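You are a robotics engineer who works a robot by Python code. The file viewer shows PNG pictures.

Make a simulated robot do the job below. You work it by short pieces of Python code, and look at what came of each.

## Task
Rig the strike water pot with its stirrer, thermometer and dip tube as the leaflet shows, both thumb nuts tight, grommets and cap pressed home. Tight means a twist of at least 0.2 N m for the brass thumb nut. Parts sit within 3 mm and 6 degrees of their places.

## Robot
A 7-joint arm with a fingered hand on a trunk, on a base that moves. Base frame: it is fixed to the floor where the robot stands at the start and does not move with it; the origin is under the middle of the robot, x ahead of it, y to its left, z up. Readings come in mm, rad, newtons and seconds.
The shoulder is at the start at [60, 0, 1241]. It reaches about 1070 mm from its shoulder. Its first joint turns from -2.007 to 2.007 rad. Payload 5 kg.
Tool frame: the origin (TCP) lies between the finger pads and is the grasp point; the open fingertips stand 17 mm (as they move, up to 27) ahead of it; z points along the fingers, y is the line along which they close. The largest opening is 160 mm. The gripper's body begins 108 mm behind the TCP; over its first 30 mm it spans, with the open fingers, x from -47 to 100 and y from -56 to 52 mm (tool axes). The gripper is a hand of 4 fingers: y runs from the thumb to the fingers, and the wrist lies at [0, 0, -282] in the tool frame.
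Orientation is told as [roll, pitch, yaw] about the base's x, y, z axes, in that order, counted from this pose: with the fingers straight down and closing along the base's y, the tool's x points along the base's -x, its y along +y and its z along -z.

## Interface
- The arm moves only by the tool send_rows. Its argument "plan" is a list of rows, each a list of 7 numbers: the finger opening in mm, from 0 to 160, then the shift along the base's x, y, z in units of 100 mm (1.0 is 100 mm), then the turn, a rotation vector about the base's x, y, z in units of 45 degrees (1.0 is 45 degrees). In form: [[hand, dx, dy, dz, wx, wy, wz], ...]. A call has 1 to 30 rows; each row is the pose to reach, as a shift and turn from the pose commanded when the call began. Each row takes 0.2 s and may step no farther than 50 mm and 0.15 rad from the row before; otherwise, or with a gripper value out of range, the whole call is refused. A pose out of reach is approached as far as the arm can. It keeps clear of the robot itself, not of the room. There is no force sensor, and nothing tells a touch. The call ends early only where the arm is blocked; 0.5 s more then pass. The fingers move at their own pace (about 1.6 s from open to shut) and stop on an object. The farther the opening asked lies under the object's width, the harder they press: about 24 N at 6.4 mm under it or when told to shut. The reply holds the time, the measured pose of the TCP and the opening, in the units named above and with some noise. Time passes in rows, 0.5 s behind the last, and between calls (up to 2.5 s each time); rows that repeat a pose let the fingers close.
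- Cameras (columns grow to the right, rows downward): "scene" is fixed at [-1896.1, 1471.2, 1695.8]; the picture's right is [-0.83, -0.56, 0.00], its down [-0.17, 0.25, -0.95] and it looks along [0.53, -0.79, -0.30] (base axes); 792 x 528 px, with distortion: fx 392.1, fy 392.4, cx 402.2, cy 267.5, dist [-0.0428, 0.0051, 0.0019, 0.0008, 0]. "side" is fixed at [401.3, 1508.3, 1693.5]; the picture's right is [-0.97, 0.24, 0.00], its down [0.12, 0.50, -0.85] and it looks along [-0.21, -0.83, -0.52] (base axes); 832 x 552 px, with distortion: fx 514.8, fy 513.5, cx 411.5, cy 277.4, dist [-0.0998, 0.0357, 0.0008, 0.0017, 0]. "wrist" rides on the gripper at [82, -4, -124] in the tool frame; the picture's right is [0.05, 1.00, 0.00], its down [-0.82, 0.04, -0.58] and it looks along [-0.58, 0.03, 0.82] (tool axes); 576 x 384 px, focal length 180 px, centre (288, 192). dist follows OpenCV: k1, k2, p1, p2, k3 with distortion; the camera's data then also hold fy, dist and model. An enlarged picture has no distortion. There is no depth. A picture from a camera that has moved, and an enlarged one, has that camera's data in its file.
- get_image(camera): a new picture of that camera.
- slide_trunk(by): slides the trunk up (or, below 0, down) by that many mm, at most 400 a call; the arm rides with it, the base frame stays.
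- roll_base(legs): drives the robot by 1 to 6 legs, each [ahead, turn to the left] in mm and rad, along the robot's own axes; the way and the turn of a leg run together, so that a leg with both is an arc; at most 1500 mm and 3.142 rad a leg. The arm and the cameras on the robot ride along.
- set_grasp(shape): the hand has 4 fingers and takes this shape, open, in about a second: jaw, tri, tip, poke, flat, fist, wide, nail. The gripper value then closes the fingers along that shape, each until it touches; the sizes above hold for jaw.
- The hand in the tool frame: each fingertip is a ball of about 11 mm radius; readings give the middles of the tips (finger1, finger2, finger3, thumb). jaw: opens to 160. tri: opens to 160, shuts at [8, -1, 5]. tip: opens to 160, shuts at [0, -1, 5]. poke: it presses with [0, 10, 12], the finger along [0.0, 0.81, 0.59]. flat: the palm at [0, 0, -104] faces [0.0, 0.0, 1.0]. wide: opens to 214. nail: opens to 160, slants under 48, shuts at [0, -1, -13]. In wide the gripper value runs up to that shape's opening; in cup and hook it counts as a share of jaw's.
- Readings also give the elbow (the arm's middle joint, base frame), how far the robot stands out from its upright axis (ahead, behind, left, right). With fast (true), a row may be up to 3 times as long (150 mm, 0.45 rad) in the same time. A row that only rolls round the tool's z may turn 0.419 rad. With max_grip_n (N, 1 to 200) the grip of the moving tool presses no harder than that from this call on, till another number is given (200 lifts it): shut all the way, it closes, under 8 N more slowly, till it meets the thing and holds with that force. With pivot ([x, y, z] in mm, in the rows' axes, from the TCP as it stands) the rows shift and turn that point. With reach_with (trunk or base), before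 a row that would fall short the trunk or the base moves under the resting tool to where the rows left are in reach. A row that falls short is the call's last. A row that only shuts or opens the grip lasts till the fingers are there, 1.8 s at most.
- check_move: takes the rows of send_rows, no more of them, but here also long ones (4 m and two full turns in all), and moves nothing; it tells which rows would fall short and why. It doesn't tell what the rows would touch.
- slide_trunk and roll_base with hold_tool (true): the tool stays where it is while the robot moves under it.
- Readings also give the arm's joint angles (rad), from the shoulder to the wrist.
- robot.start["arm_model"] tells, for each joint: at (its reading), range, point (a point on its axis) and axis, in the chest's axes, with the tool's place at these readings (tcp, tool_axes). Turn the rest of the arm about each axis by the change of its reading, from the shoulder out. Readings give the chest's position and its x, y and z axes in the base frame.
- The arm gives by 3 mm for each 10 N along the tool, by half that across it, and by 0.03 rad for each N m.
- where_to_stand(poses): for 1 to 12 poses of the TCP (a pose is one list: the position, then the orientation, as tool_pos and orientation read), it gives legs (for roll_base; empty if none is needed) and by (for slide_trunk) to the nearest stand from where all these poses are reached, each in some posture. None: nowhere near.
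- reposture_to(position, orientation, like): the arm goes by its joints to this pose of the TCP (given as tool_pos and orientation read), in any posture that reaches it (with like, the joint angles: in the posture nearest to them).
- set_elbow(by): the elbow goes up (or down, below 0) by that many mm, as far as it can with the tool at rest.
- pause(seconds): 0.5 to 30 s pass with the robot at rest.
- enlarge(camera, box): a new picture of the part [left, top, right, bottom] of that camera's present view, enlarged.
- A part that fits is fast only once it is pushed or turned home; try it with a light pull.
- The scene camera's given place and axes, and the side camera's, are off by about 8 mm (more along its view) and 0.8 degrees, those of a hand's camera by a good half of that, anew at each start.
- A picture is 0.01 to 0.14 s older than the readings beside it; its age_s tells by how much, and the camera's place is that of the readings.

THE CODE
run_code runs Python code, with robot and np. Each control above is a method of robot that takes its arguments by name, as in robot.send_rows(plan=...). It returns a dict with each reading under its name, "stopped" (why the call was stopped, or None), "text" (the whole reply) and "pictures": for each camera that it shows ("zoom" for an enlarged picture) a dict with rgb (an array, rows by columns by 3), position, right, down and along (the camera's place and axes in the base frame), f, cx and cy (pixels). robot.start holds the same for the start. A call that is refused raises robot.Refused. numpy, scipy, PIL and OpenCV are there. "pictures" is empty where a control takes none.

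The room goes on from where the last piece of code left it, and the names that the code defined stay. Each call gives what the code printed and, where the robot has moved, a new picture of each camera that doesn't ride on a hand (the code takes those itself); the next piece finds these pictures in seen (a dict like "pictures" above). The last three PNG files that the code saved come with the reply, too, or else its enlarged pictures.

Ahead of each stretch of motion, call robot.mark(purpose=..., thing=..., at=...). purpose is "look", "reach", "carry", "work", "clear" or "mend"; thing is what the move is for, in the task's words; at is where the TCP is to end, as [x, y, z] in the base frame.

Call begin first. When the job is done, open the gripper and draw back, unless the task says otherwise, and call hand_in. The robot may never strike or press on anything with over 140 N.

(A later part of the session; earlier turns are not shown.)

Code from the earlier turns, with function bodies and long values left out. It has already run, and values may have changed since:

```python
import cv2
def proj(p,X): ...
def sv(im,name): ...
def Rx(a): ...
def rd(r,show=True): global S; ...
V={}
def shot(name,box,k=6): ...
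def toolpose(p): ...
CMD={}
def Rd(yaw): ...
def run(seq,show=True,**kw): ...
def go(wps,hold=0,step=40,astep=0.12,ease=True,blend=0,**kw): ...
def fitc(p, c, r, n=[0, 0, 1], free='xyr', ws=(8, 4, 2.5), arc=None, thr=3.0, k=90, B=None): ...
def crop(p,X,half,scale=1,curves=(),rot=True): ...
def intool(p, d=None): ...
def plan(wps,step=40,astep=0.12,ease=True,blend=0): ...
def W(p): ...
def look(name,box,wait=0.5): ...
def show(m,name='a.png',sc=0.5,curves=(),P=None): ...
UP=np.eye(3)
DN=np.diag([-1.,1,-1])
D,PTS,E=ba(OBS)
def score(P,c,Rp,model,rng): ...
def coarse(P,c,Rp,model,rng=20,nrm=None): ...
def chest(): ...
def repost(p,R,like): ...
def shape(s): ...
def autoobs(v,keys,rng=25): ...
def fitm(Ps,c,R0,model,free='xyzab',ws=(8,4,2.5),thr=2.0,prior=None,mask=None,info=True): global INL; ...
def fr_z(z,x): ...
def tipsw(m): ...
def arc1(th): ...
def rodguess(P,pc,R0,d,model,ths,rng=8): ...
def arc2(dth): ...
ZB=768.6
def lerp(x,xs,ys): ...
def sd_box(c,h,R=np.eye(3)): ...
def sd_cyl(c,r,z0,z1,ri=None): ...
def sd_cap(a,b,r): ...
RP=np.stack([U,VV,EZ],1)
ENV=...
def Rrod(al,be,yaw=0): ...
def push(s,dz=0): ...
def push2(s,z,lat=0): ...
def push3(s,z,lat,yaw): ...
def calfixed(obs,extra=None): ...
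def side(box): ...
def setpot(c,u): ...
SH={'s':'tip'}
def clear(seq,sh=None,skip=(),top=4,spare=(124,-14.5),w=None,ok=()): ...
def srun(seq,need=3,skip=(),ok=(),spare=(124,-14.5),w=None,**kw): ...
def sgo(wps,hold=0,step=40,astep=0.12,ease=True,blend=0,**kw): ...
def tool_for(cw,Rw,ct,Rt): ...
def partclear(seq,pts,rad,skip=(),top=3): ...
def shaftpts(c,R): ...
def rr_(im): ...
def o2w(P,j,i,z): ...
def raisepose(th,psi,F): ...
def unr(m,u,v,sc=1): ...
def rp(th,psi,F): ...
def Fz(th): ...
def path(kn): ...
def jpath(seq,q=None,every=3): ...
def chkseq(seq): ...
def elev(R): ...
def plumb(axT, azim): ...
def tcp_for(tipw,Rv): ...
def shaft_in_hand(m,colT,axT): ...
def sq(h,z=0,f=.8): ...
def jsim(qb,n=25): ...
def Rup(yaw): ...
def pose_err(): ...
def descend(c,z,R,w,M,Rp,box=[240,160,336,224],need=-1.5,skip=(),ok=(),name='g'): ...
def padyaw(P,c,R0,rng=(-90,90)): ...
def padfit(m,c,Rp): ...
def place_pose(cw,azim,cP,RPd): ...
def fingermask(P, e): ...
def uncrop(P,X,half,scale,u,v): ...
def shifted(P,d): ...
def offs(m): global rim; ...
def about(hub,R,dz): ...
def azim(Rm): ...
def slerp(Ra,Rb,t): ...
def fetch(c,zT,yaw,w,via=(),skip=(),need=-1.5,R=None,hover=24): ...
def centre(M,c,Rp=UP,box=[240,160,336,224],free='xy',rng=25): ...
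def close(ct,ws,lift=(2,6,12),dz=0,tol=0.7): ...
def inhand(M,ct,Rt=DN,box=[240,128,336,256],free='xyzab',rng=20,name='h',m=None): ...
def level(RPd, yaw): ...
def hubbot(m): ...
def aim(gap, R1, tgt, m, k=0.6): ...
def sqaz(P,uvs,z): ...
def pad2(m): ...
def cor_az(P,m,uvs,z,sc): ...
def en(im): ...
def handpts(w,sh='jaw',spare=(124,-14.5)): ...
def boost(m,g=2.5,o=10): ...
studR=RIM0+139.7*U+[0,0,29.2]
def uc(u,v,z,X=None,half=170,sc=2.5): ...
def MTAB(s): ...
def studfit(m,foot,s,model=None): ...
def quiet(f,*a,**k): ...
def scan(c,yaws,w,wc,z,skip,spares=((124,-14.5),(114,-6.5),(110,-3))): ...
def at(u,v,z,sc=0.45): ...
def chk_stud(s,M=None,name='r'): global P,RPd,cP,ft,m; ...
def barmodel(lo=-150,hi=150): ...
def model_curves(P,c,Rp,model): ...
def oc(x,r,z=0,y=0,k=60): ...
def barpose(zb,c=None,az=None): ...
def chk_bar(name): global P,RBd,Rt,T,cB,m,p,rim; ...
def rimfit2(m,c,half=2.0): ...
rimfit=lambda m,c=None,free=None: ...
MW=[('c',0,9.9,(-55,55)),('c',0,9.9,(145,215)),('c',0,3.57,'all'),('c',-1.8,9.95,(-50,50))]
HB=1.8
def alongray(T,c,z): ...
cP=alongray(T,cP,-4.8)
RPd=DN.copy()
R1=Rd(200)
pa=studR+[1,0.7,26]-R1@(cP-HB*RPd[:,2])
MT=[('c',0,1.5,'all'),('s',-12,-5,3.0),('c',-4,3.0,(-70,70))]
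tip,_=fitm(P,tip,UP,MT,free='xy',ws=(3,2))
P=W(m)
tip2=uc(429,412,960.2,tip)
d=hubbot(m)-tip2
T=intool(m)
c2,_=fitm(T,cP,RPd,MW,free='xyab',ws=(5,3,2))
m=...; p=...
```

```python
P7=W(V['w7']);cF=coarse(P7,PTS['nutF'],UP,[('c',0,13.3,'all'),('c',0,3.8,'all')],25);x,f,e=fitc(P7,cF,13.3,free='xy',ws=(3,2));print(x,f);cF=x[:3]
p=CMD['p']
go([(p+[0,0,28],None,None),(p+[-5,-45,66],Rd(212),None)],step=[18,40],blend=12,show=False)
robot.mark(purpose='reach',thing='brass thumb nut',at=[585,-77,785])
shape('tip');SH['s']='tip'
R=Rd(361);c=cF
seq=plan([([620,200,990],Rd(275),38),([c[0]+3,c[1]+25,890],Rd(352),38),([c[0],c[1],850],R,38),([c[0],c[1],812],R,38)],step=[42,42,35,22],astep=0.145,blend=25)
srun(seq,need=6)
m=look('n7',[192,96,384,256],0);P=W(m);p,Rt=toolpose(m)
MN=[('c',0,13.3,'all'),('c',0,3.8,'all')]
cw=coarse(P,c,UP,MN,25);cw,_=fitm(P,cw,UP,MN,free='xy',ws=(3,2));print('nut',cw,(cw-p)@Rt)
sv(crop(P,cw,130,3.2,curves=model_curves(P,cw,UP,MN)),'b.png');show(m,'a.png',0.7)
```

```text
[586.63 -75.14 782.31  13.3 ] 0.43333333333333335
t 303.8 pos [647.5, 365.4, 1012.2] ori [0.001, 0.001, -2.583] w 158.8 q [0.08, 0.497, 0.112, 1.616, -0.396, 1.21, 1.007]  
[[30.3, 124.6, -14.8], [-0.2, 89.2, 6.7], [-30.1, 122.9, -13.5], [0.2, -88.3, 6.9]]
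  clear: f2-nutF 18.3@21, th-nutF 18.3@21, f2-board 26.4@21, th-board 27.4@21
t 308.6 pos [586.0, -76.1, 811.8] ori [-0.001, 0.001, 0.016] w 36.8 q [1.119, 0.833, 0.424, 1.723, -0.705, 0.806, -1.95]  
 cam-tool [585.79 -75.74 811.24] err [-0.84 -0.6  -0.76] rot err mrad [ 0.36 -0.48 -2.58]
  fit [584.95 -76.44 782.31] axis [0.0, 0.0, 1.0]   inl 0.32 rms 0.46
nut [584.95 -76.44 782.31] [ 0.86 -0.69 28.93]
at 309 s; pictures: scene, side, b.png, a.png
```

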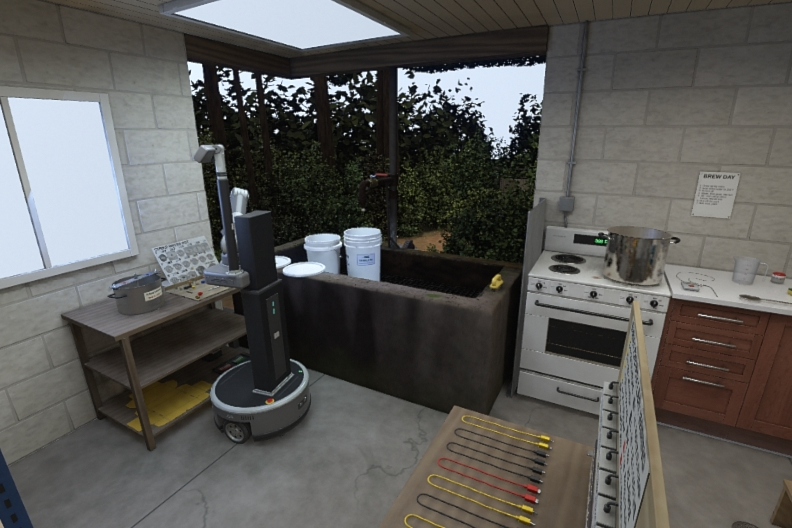

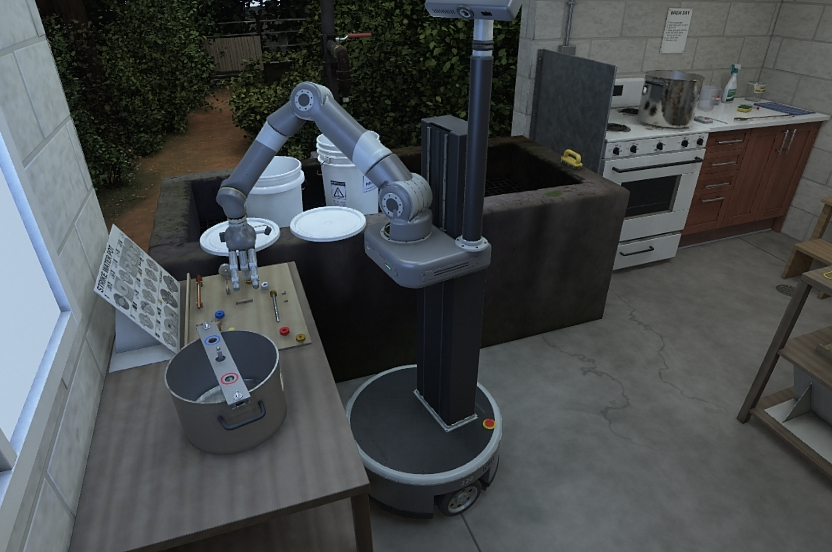

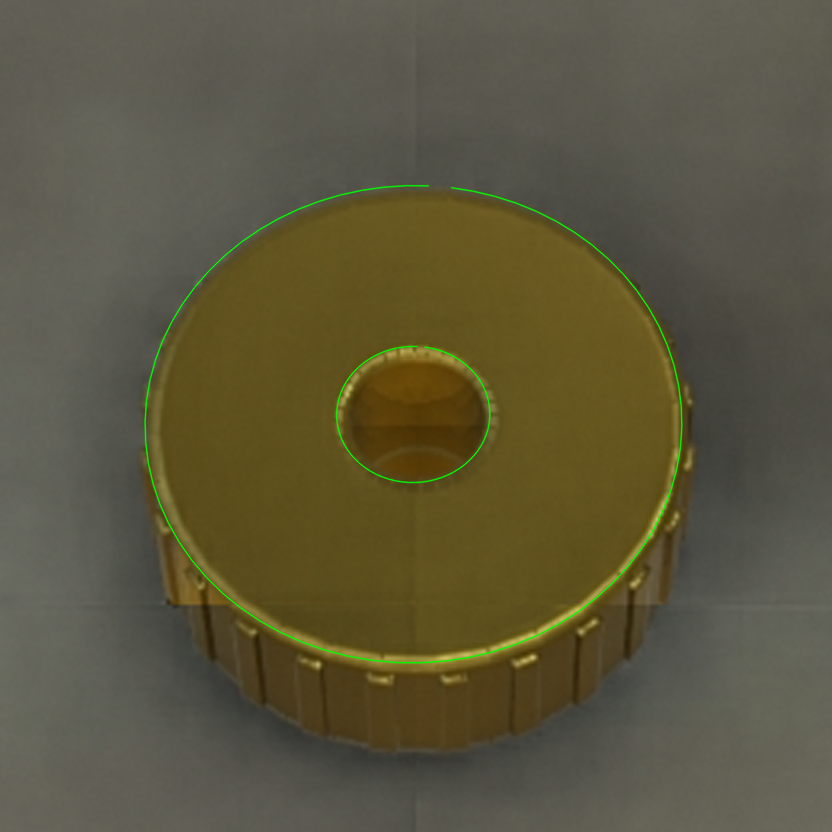

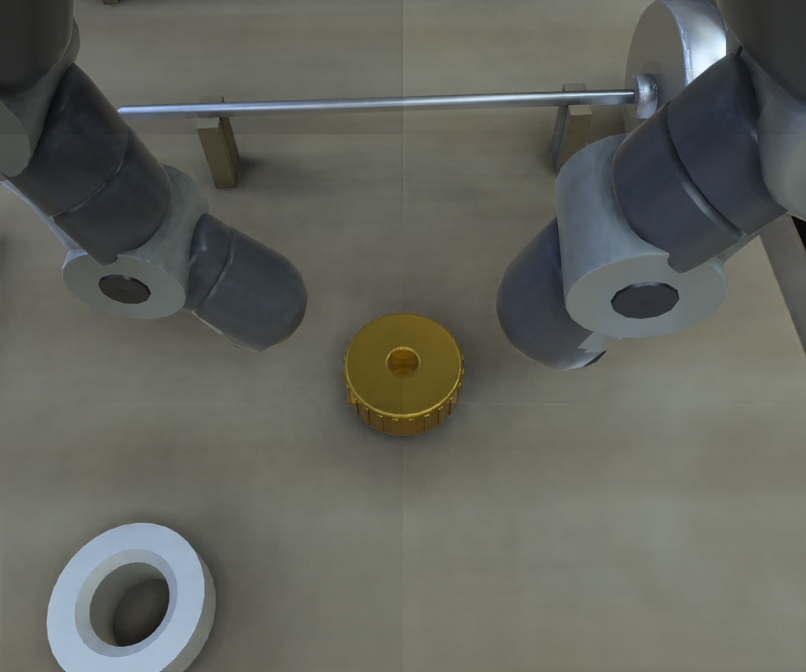

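```python
shot('n7wide',[0,0,576,384])
MN=[('c',0,13.2,(-50,50)),('c',0,13.2,(140,220)),('c',0,3.7,'all')]
e=toolpose(m)[0]-CMD['p']
p1=cw*[1,1,0]+R@np.array([0,0.8,0])-0.5*np.r_[e[:2],0];p1[2]=785.6
sgo([(p1,R,38)],step=8,need=3,skip=('board','table','nutF'))
m,ct=centre(MN,cw,box=[240,160,336,224],free='xy')
assert np.hypot(ct[0],ct[1]+0.5)<3
p=CMD['p']+R@np.array([ct[0],ct[1]+0.5,0])*0.9
r=run([(p,R,w) for w in (31,16)],show=False,max_grip_n=200);print(r['tool_pos'],r['fingertips'],r['width'])
robot.mark(purpose='carry',thing='brass thumb nut',at=[648,414,970])
r=run([(p+[0,0,h],R,16) for h in (3,10,22,38)]);print(r['fingertips'],r['width'])
m=look('h',[192,128,384,256],0)
_,cP,RPd=inhand(MN,np.array([0,-1,3.]),m=m);T=intool(m)
sv(crop(T,cP,150,2.8,curves=model_curves(T,cP,RPd,MN)),'b.png')
sv(np.asarray(side([215,245,275,295])['rgb']),'a.png')
```

```text
clear: f3-sup-1 11.0@4, f1-sup-1 17.2@4, f2-gwh 21.5@4, f1-wellc 28.0@4
t 309.8 pos [584.0, -74.6, 786.9] ori [-0.001, -0.001, 0.016] w 36.7 q [1.101, 0.878, 0.401, 1.717, -0.716, 0.757, -1.918]  
 cam-tool [584.16 -75.09 787.42] err [-1.19  0.25  1.82] rot err mrad [ 0.91 -2.65 -2.74]
  fit [-1.53 -1.33  5.11] axis [-0.003, 0.001, -1.0]   inl 0.44 rms 0.40
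  tips [[30.4, 124.1, -14.2], [-0.1, 29.2, 5.8], [-30.0, 125.1, -15.3], [0.6, -32.0, 4.3]]
[587.0, -75.8, 785.6] [[30.5, 107.4, -0.9], [0.0, 19.4, 4.6], [-29.7, 106.7, -1.6], [0.4, -23.0, 1.5]] 27.5
t 312.1 pos [586.4, -73.9, 824.8] ori [-0.001, -0.001, 0.016] w 27.4 q [1.119, 0.812, 0.431, 1.724, -0.696, 0.827, -1.963]  
 cam-tool [586.55 -73.96 824.59] err [-0.19  2.11  0.99] rot err mrad [ 1.25 -3.42 -1.65]
[[29.6, 95.1, 3.5], [0.0, 19.4, 4.6], [-30.1, 95.1, 4.4], [0.4, -23.0, 1.5]] 27.4
  fit [ 0.39 -1.52  3.31] axis [0.0, -0.029, -1.0]   inl 0.70 rms 0.31
at 312 s; pictures: scene, side, b.png, a.png
```

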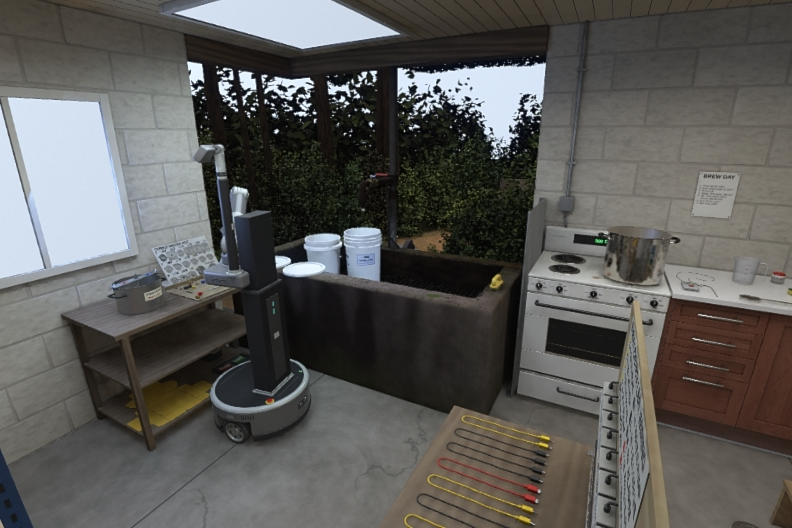

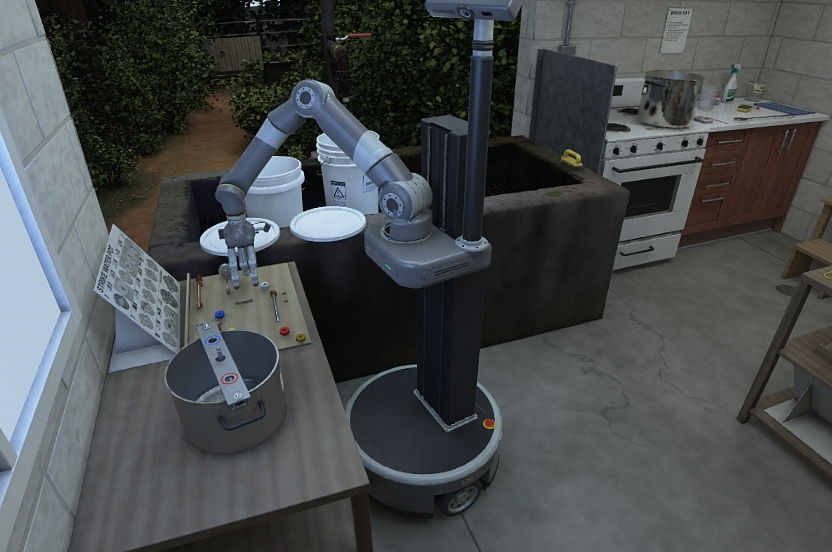

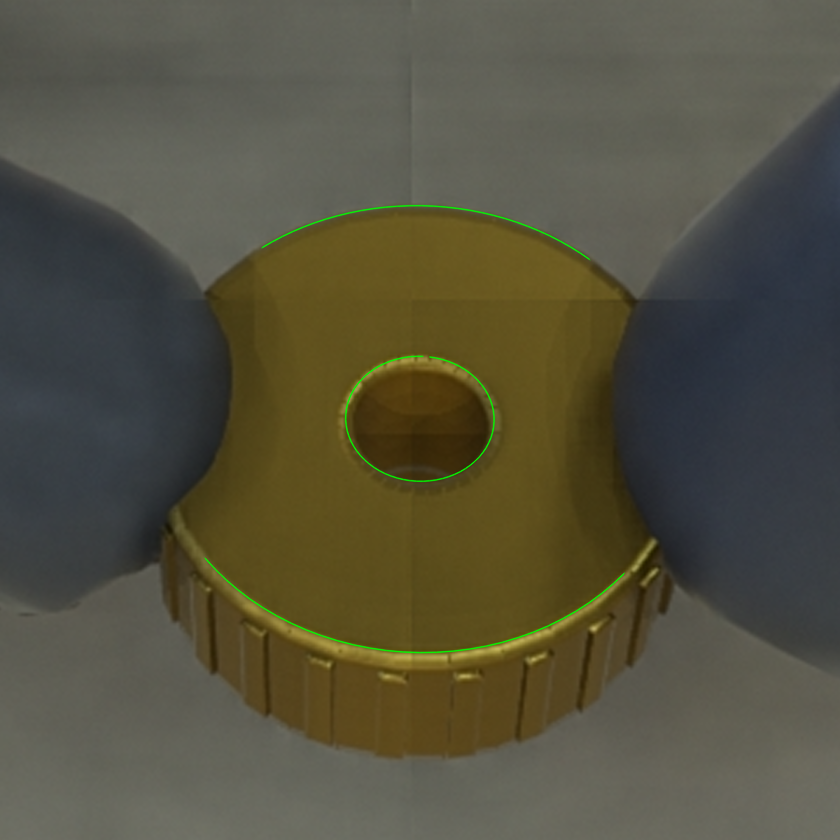

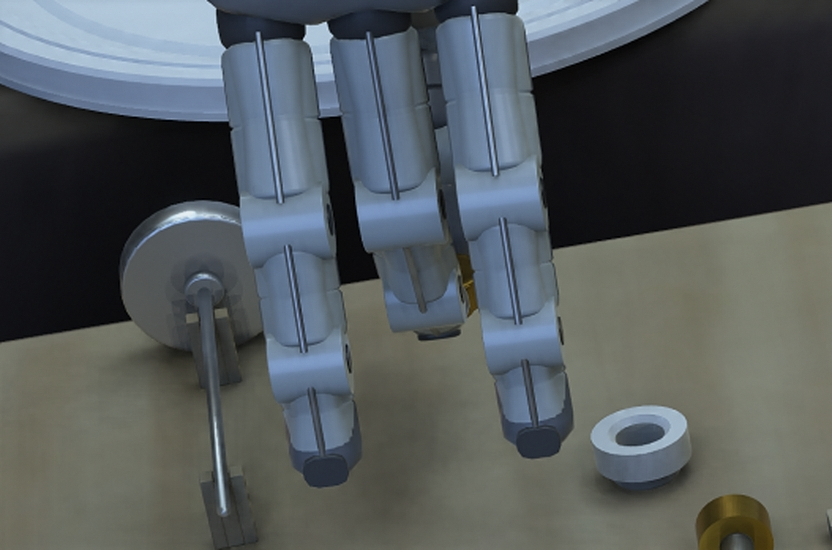

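```python
ENV.pop('nutF',None);HB=13.7
R1=level(RPd,345);pa=np.array([650,414.8,960.2+28])-R1@(cP-HB*RPd[:,2])
sgo([([590,-40,900],None,None),([630,250,1025],R1,None),(pa+[0,-15,18],R1,None),(pa,R1,None)],step=[40,48,38,15],blend=40,need=8,spare=(95,4))
m=look('n8',[192,96,384,256],0);P=W(m)
_,cP,RPd=inhand(MN,cP,RPd,m=m)
MT=[('c',0,1.45,'all'),('s',-10,-4,2.95),('c',-13.4,9.9,(-120,120))]
tip=coarse(P,np.array([649.5,414.5,960.2]),UP,MT,22);tip,_=fitm(P,tip,UP,MT[:2],free='xy',ws=(3,2))
print('nut bottom - tip',hubbot(m)-tip)
sv(crop(P,tip,200,2.2,curves=model_curves(P,tip,UP,MT)),'b.png')
```

```text
clear: 
t 315.8 pos [652.1, 415.1, 1003.2] ori [-0.031, 0.002, -0.261] w 27.3 q [0.304, 0.634, 0.574, 1.527, -0.761, 1.316, -1.038]  
 cam-tool [ 650.95  417.08 1001.98] err [ 0.15  0.82 -3.19] rot err mrad [-1.1   0.73  0.6 ]
  fit [-0.02 -1.71  3.98] axis [-0.002, -0.062, -0.998]   inl 0.53 rms 0.36
  fit [647.99 414.71 960.2 ] axis [0.0, 0.0, 1.0]   inl 0.53 rms 0.41
nut bottom - tip [ 2.57  1.04 24.16]
at 316 s; pictures: scene, side, b.png
```

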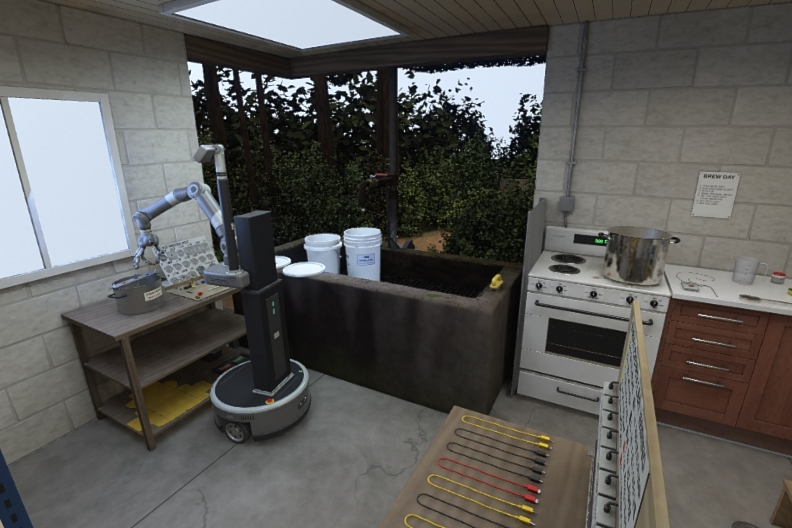

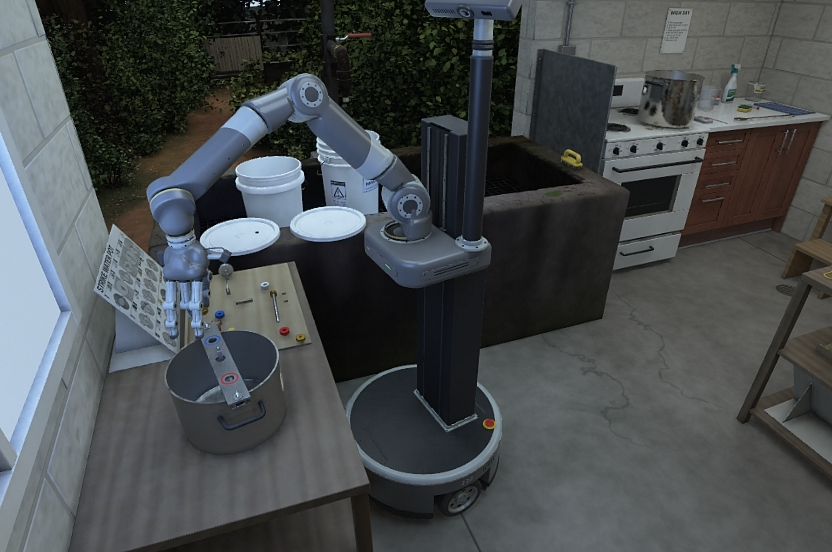

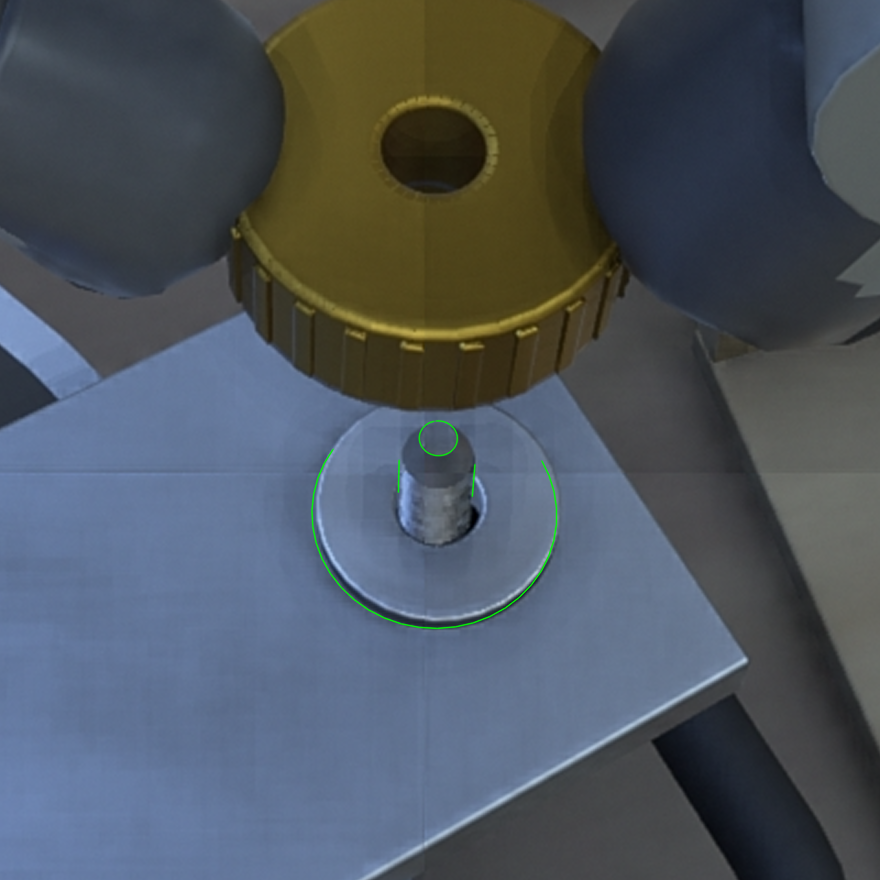

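```python
def unwrap(P,c,Rp,r=13.5,zs=np.arange(-2.2,-8.3,-0.2),th=np.arange(-60,60.1,0.25),a0=None):
    cl=(P['position']-c)@Rp
    a0=np.arctan2(cl[1],cl[0]) if a0 is None else a0;t=a0+np.radians(th)
    X=c+np.stack([np.outer(np.ones(len(zs)),r*np.cos(t)),np.outer(np.ones(len(zs)),r*np.sin(t)),np.outer(zs,np.ones(len(t)))],-1)@Rp.T
    uv=proj(P,X).astype(np.float32)-0.5
    return cv2.remap(np.asarray(P['rgb']),uv[...,0],uv[...,1],cv2.INTER_LINEAR).astype(float).sum(-1)
def ribtilt(T,c,Rp):
    best=[]
    for a in np.arange(-8,8.1,0.25):
        R_=Rx(a)@Rp;im=unwrap(T,c,R_);g=np.diff(im,axis=1);best.append(((g.mean(0)**2).sum(),a))
    s,a=max(best);return Rx(a)@Rp
for nm,c_ in(('n7',None),('h',cP),('n8',cP)):
    T=intool(V[nm])
    if c_ is None: p_,R_=toolpose(V[nm]);c_=(cw-p_)@R_
    print(nm,ribtilt(T,c_,DN)[:,2].round(3))
T=intool(m);RPd=ribtilt(T,cP,DN);cP,RPd=fitm(T,cP,RPd,MN,free='xyzb',ws=(3,2),prior=[1,1,.5,1,1,1]);print(hubbot(m)-tip)
corn=uc(748,659,945.,tip,200,2.2)-tip;print(corn@RP)
def MEND(s,off): # bar's end relative to the stud's tip; off: bar offset (u,v)
    u,v=off;return [('l',(s*14.3+u,-21+v,-15.2),(s*14.3+u,21+v,-15.2))]+[('l',(s*12+u,k*23.4+v,-15.2),(-s*25+u,k*23.4+v,-15.2)) for k in(1,-1)]
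cc,_=fitm(P,tip,RP,MEND(1,(0,0)),free='xy',ws=(10,5,3));offR=((cc-tip)@RP)[:2];print(offR)
sv(crop(P,tip,200,2.2,curves=model_curves(P,tip,RP,MEND(1,offR))),'b.png')
```

```text
n7 [ 0.    0.01 -1.  ]
h [ 0.   -0.04 -1.  ]
n8 [ 0.   -0.05 -1.  ]
  fit [-0.03 -1.66  4.  ] axis [-0.001, -0.052, -0.999]   inl 0.48 rms 0.34
[ 2.57  0.94 24.13]
[ 15.8  -22.32 -15.2 ]
  fit [649.21 413.59 960.2 ] axis [0.0, 0.0, 1.0]   inl 0.59 rms 0.23
[1.43 0.83]
at 316 s; pictures: b.png
```

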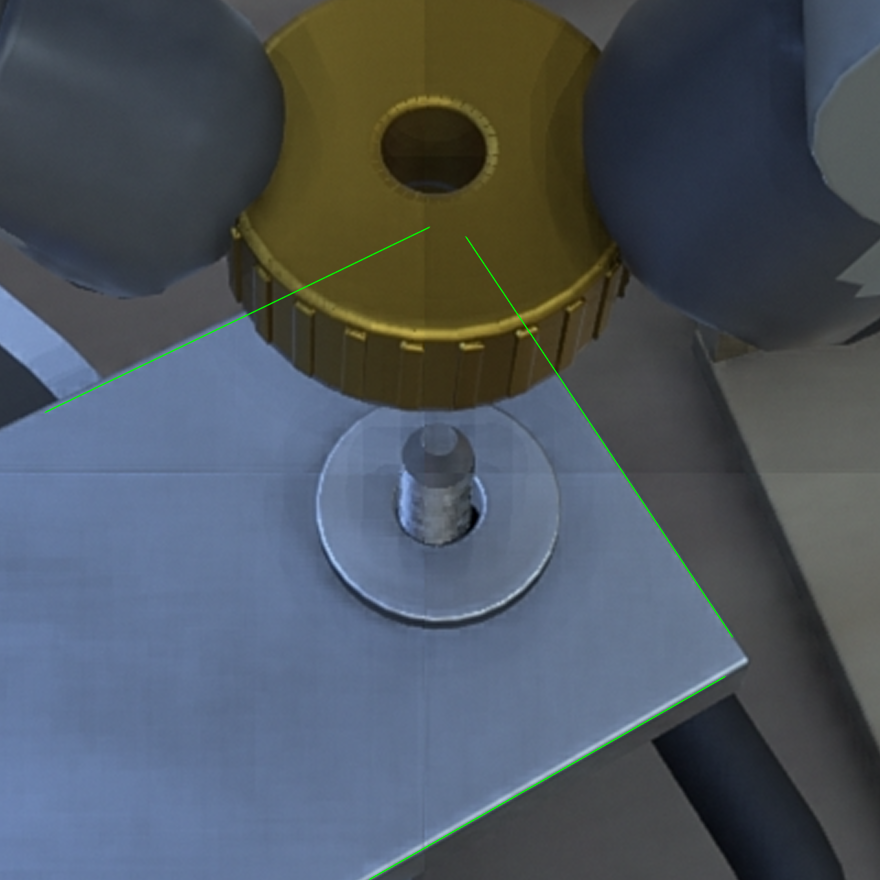

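```python
R1=level(RPd,345)
e=toolpose(m)[0]-CMD['p']
go([(aim(2.5,R1,tip,m,0.5)-[0,0,0.4*e[2]],R1,None)],step=10)
def chk_nut(s,off,name='n',ht=True):
    global m,P,T,tip,cP,RPd
    m=look(name,[192,96,384,256],0);P=W(m);T=intool(m)
    M=MEND(s,off);t=coarse(P,tip,RP,M,16);tip,_=fitm(P,t,RP,M,free='xy',ws=(3,2),info=False);i1=INL
    cP=coarse(T,cP,RPd,MN,12);cP,RPd=fitm(T,cP,RPd,MN,free='xyzb',ws=(3,2),prior=[1,1,.5,1,1,1]);RPd=ribtilt(T,cP,RPd)
    d=hubbot(m)-tip;print('bar inl %.2f'%i1,'nut bottom - tip',d,'axis',(toolpose(m)[1]@RPd[:,2]).round(3).tolist(),'tips',S['fingertips'][1],S['fingertips'][3]);return d
d=chk_nut(1,offR)
sv(crop(P,tip,200,2.2,curves=model_curves(P,tip,RP,MEND(1,offR))),'b.png')
sv(np.asarray(side([180,300,240,345])['rgb']),'a.png')
```

```text
t 317.0 pos [648.1, 416.9, 981.3] ori [-0.05, -0.006, -0.261] w 27.3 q [0.284, 0.654, 0.557, 1.553, -0.773, 1.272, -0.993]  
 cam-tool [648.04 416.02 979.58] err [-0.32 -0.1  -2.  ] rot err mrad [ 2.73 -4.71 -0.67]
  fit [-0.06 -1.83  4.08] axis [-0.001, -0.052, -0.999]   inl 0.53 rms 0.43
bar inl 0.38 nut bottom - tip [-0.96  0.62  1.7 ] axis [-0.005, -0.003, 1.0] tips [0.0, 19.4, 4.6] [0.4, -23.0, 1.5]
at 317 s; pictures: scene, side, b.png, a.png
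```

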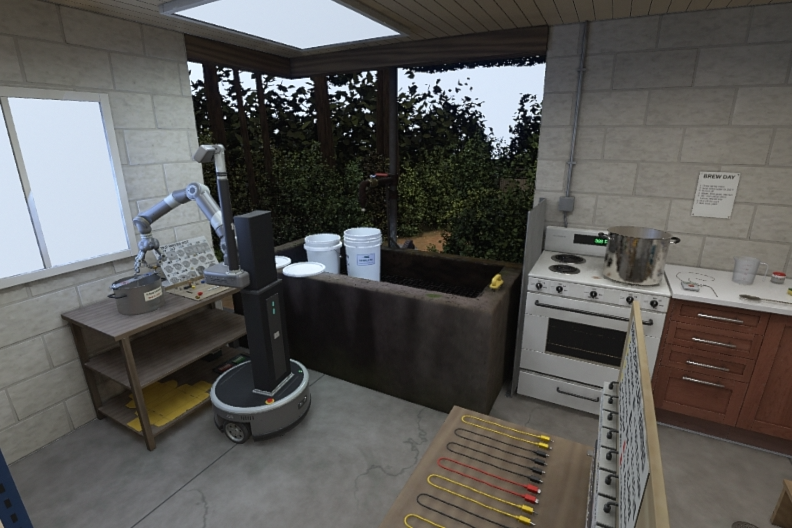

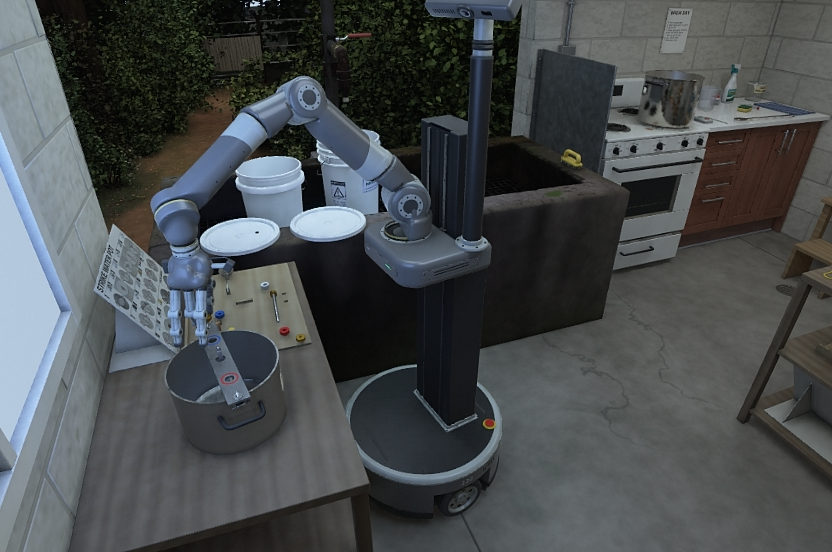

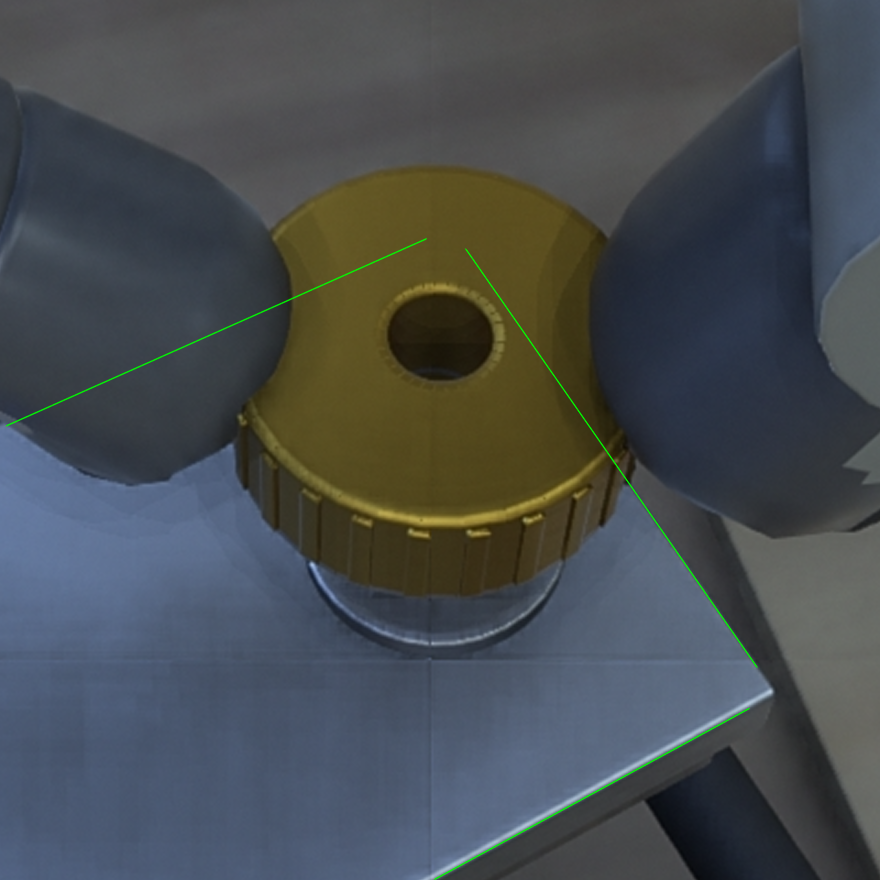

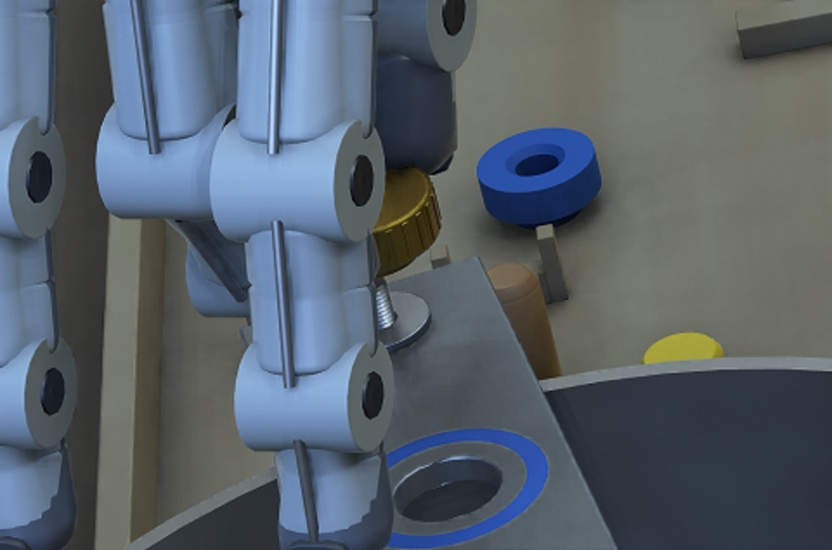

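```python
p=CMD['p']-np.r_[d[:2],0]*0.8
run([(p-[0,0,h],R1,16) for h in (1,3,5,7)])
d=chk_nut(1,offR)
sv(crop(P,tip,200,2.2,curves=model_curves(P,tip,RP,MEND(1,offR))),'b.png')
sv(np.asarray(side([180,300,240,345])['rgb']),'a.png')
```

```text
t 318.2 pos [648.4, 415.1, 975.4] ori [-0.056, -0.001, -0.262] w 27.3 q [0.278, 0.667, 0.552, 1.546, -0.778, 1.274, -0.991]  
 cam-tool [647.46 416.66 973.83] err [-1.67  1.04 -0.75] rot err mrad [-2.39  2.59  0.37]
  fit [-0.22 -1.72  4.16] axis [0.054, -0.052, -0.997]   inl 0.24 rms 0.31
bar inl 0.36 nut bottom - tip [ 0.33  0.71 -4.12] axis [-0.052, 0.012, 0.999] tips [-0.2, 18.1, 4.3] [0.4, -23.0, 1.5]
at 318 s; pictures: scene, side, b.png, a.png
```

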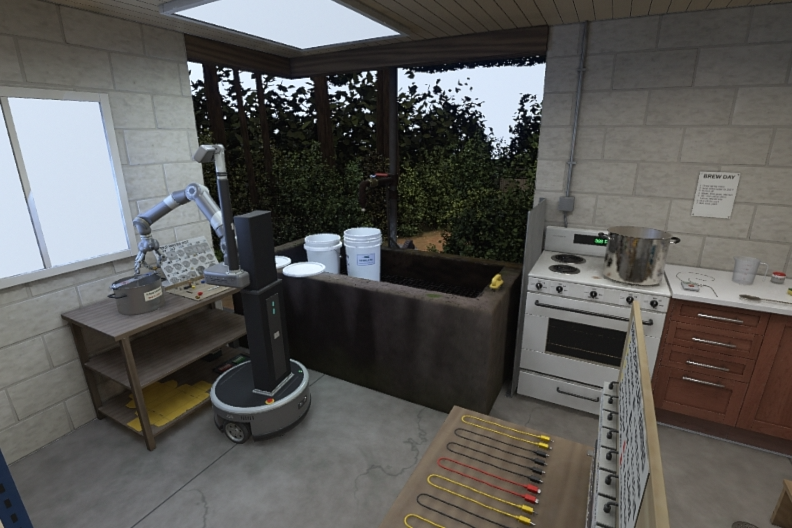

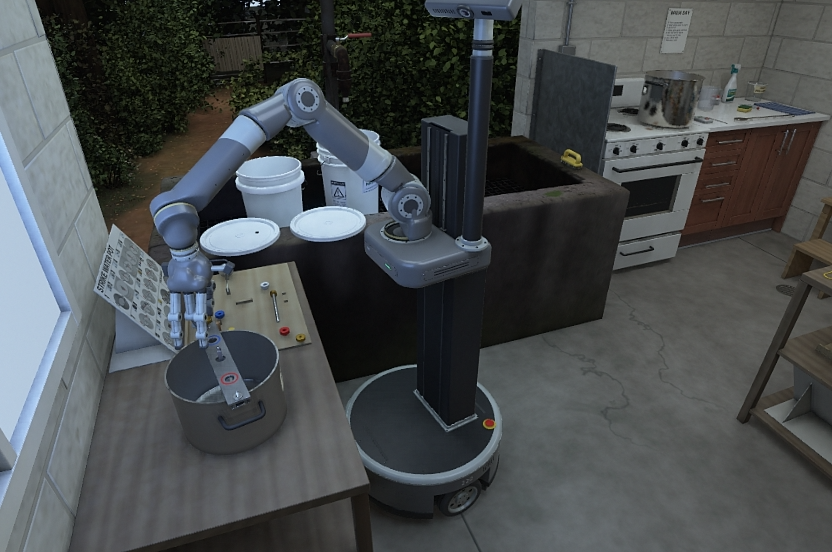

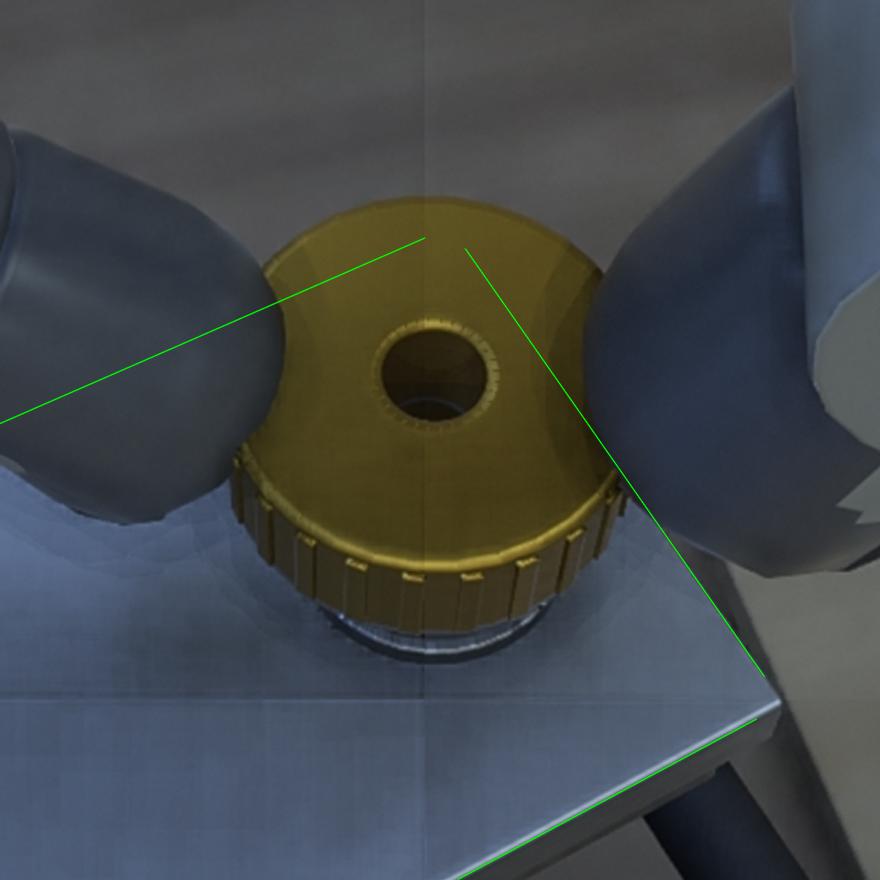

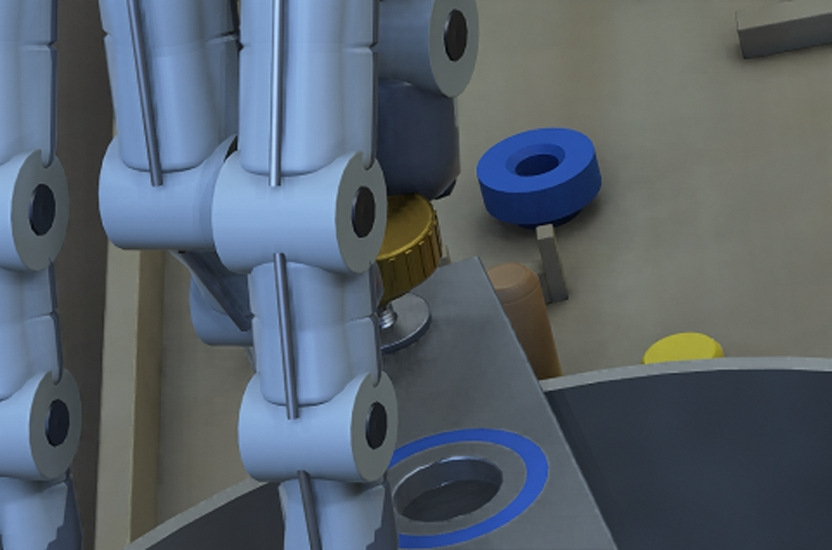

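```python
p=CMD['p']+[1.2,-0.5,0]
run([(p-[0,0,h],R1,16) for h in (1.2,3)])
d=chk_nut(1,offR)
sv(crop(P,tip,200,2.2,curves=model_curves(T,cP,RPd,MN)[:0]),'b.png')
sv(np.asarray(side([180,300,240,345])['rgb']),'a.png')
```

```text
t 319.1 pos [649.4, 415.9, 971.0] ori [-0.056, -0.001, -0.262] w 27.2 q [0.276, 0.674, 0.548, 1.545, -0.778, 1.269, -0.99]  
 cam-tool [649.77 415.68 970.81] err [-0.56  0.56 -0.77] rot err mrad [-3.05  1.68  0.4 ]
  fit [-0.16 -1.81  4.08] axis [0.06, -0.057, -0.997]   inl 0.59 rms 0.35
bar inl 0.39 nut bottom - tip [ 1.25  0.17 -7.04] axis [-0.058, 0.014, 0.998] tips [-0.2, 18.1, 4.3] [0.3, -23.7, 2.5]
at 319 s; pictures: scene, side, b.png, a.png
```

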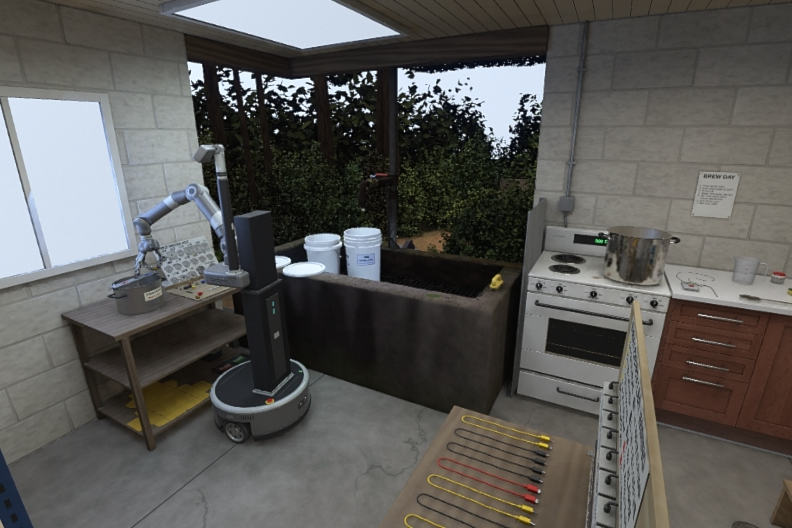

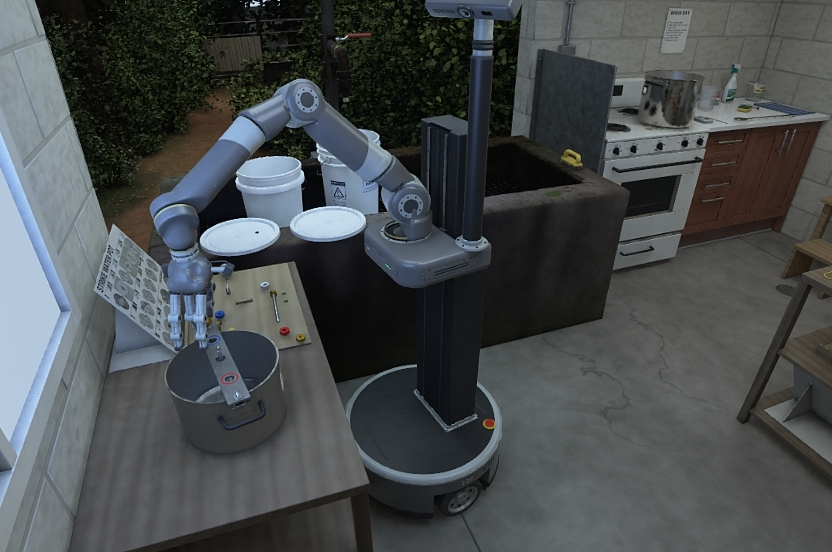

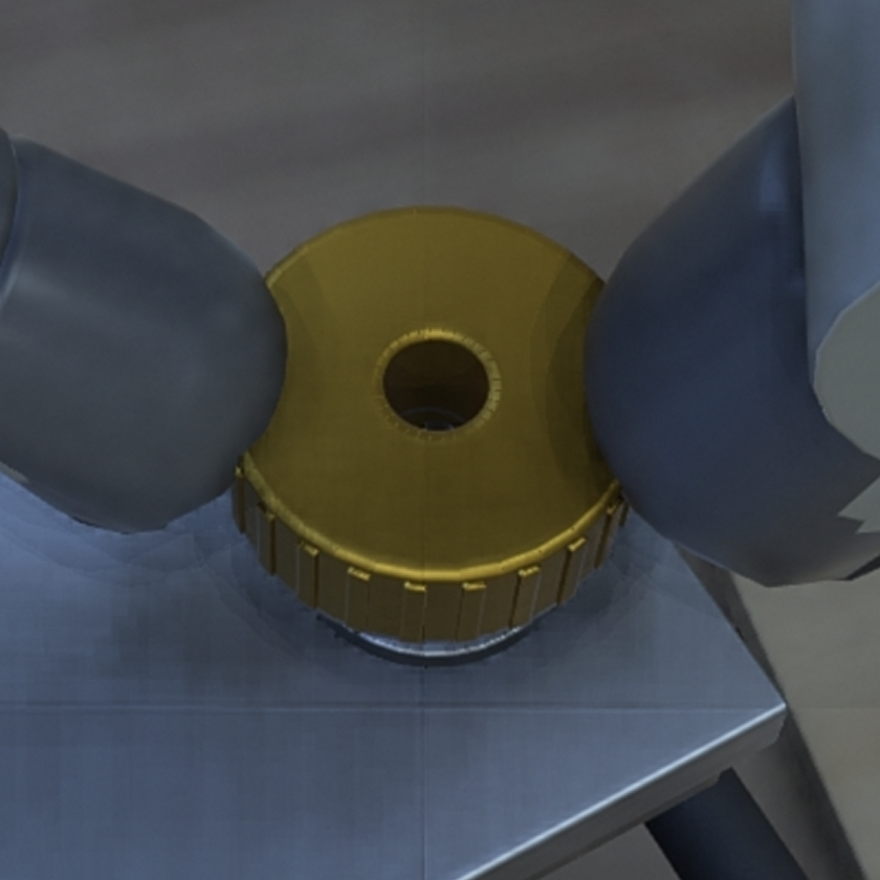

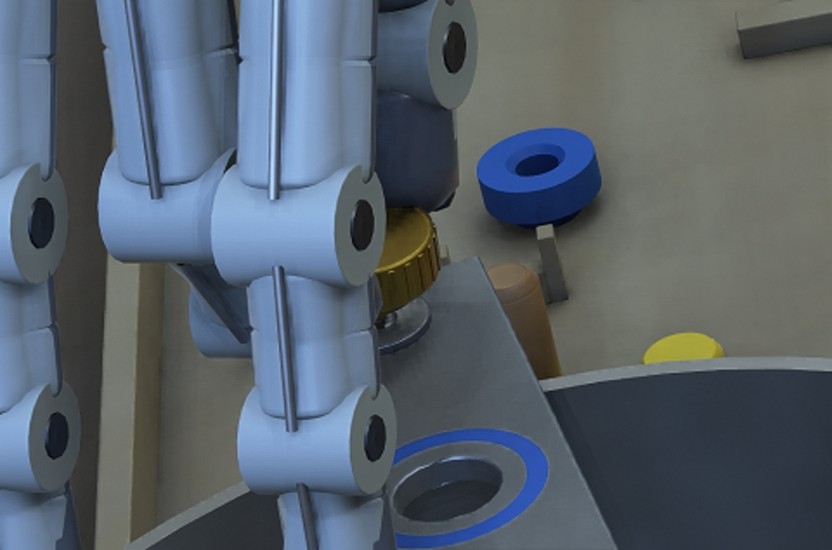

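```python
robot.mark(purpose='work',thing='brass thumb nut',at=[649,415,966])
p=CMD['p']
run([(p-[0,0,1.5],R1,16),(p-[0,0,1.5],R1,38)],show=False)
def nutpose(s,off,name='n',zs=None):
    global m,P,T,tip
    m=look(name,[192,96,384,256],0);P=W(m)
    M=MEND(s,off);t=coarse(P,tip,RP,M,16);tip,_=fitm(P,t,RP,M,free='xy',ws=(3,2),info=False);i1=INL
    MNf=[('c',0,13.2,(-50,50)),('c',0,13.2,(140,220)),('c',0,3.7,'all')]
    z=max(np.arange(-1,9,0.25),key=lambda z:score(P,tip+[0,0,z],UP,MNf,3)[0])
    c=coarse(P,tip+[0,0,z],UP,MNf,5);c,Rn=fitm(P,c,UP,MNf,free='xyzab',ws=(3,2),prior=[.3,.3,1,1,1,1],info=False)
    print('bar inl %.2f nut inl %.2f'%(i1,INL),'tip',tip,'nut top - tip',c-tip,'axis',Rn[:,2].round(3).tolist());return c,Rn
cn,Rn=nutpose(1,offR)
sv(crop(P,tip,200,2.2,curves=model_curves(P,cn,Rn,MN)),'b.png')
sv(np.asarray(side([180,300,240,345])['rgb']),'a.png')
```

```text
bar inl 0.35 nut inl 0.52 tip [649.51 413.74 960.2 ] nut top - tip [-0.23 -0.27  4.73] axis [-0.003, -0.023, 1.0]
at 321 s; pictures: scene, side, b.png, a.png
```

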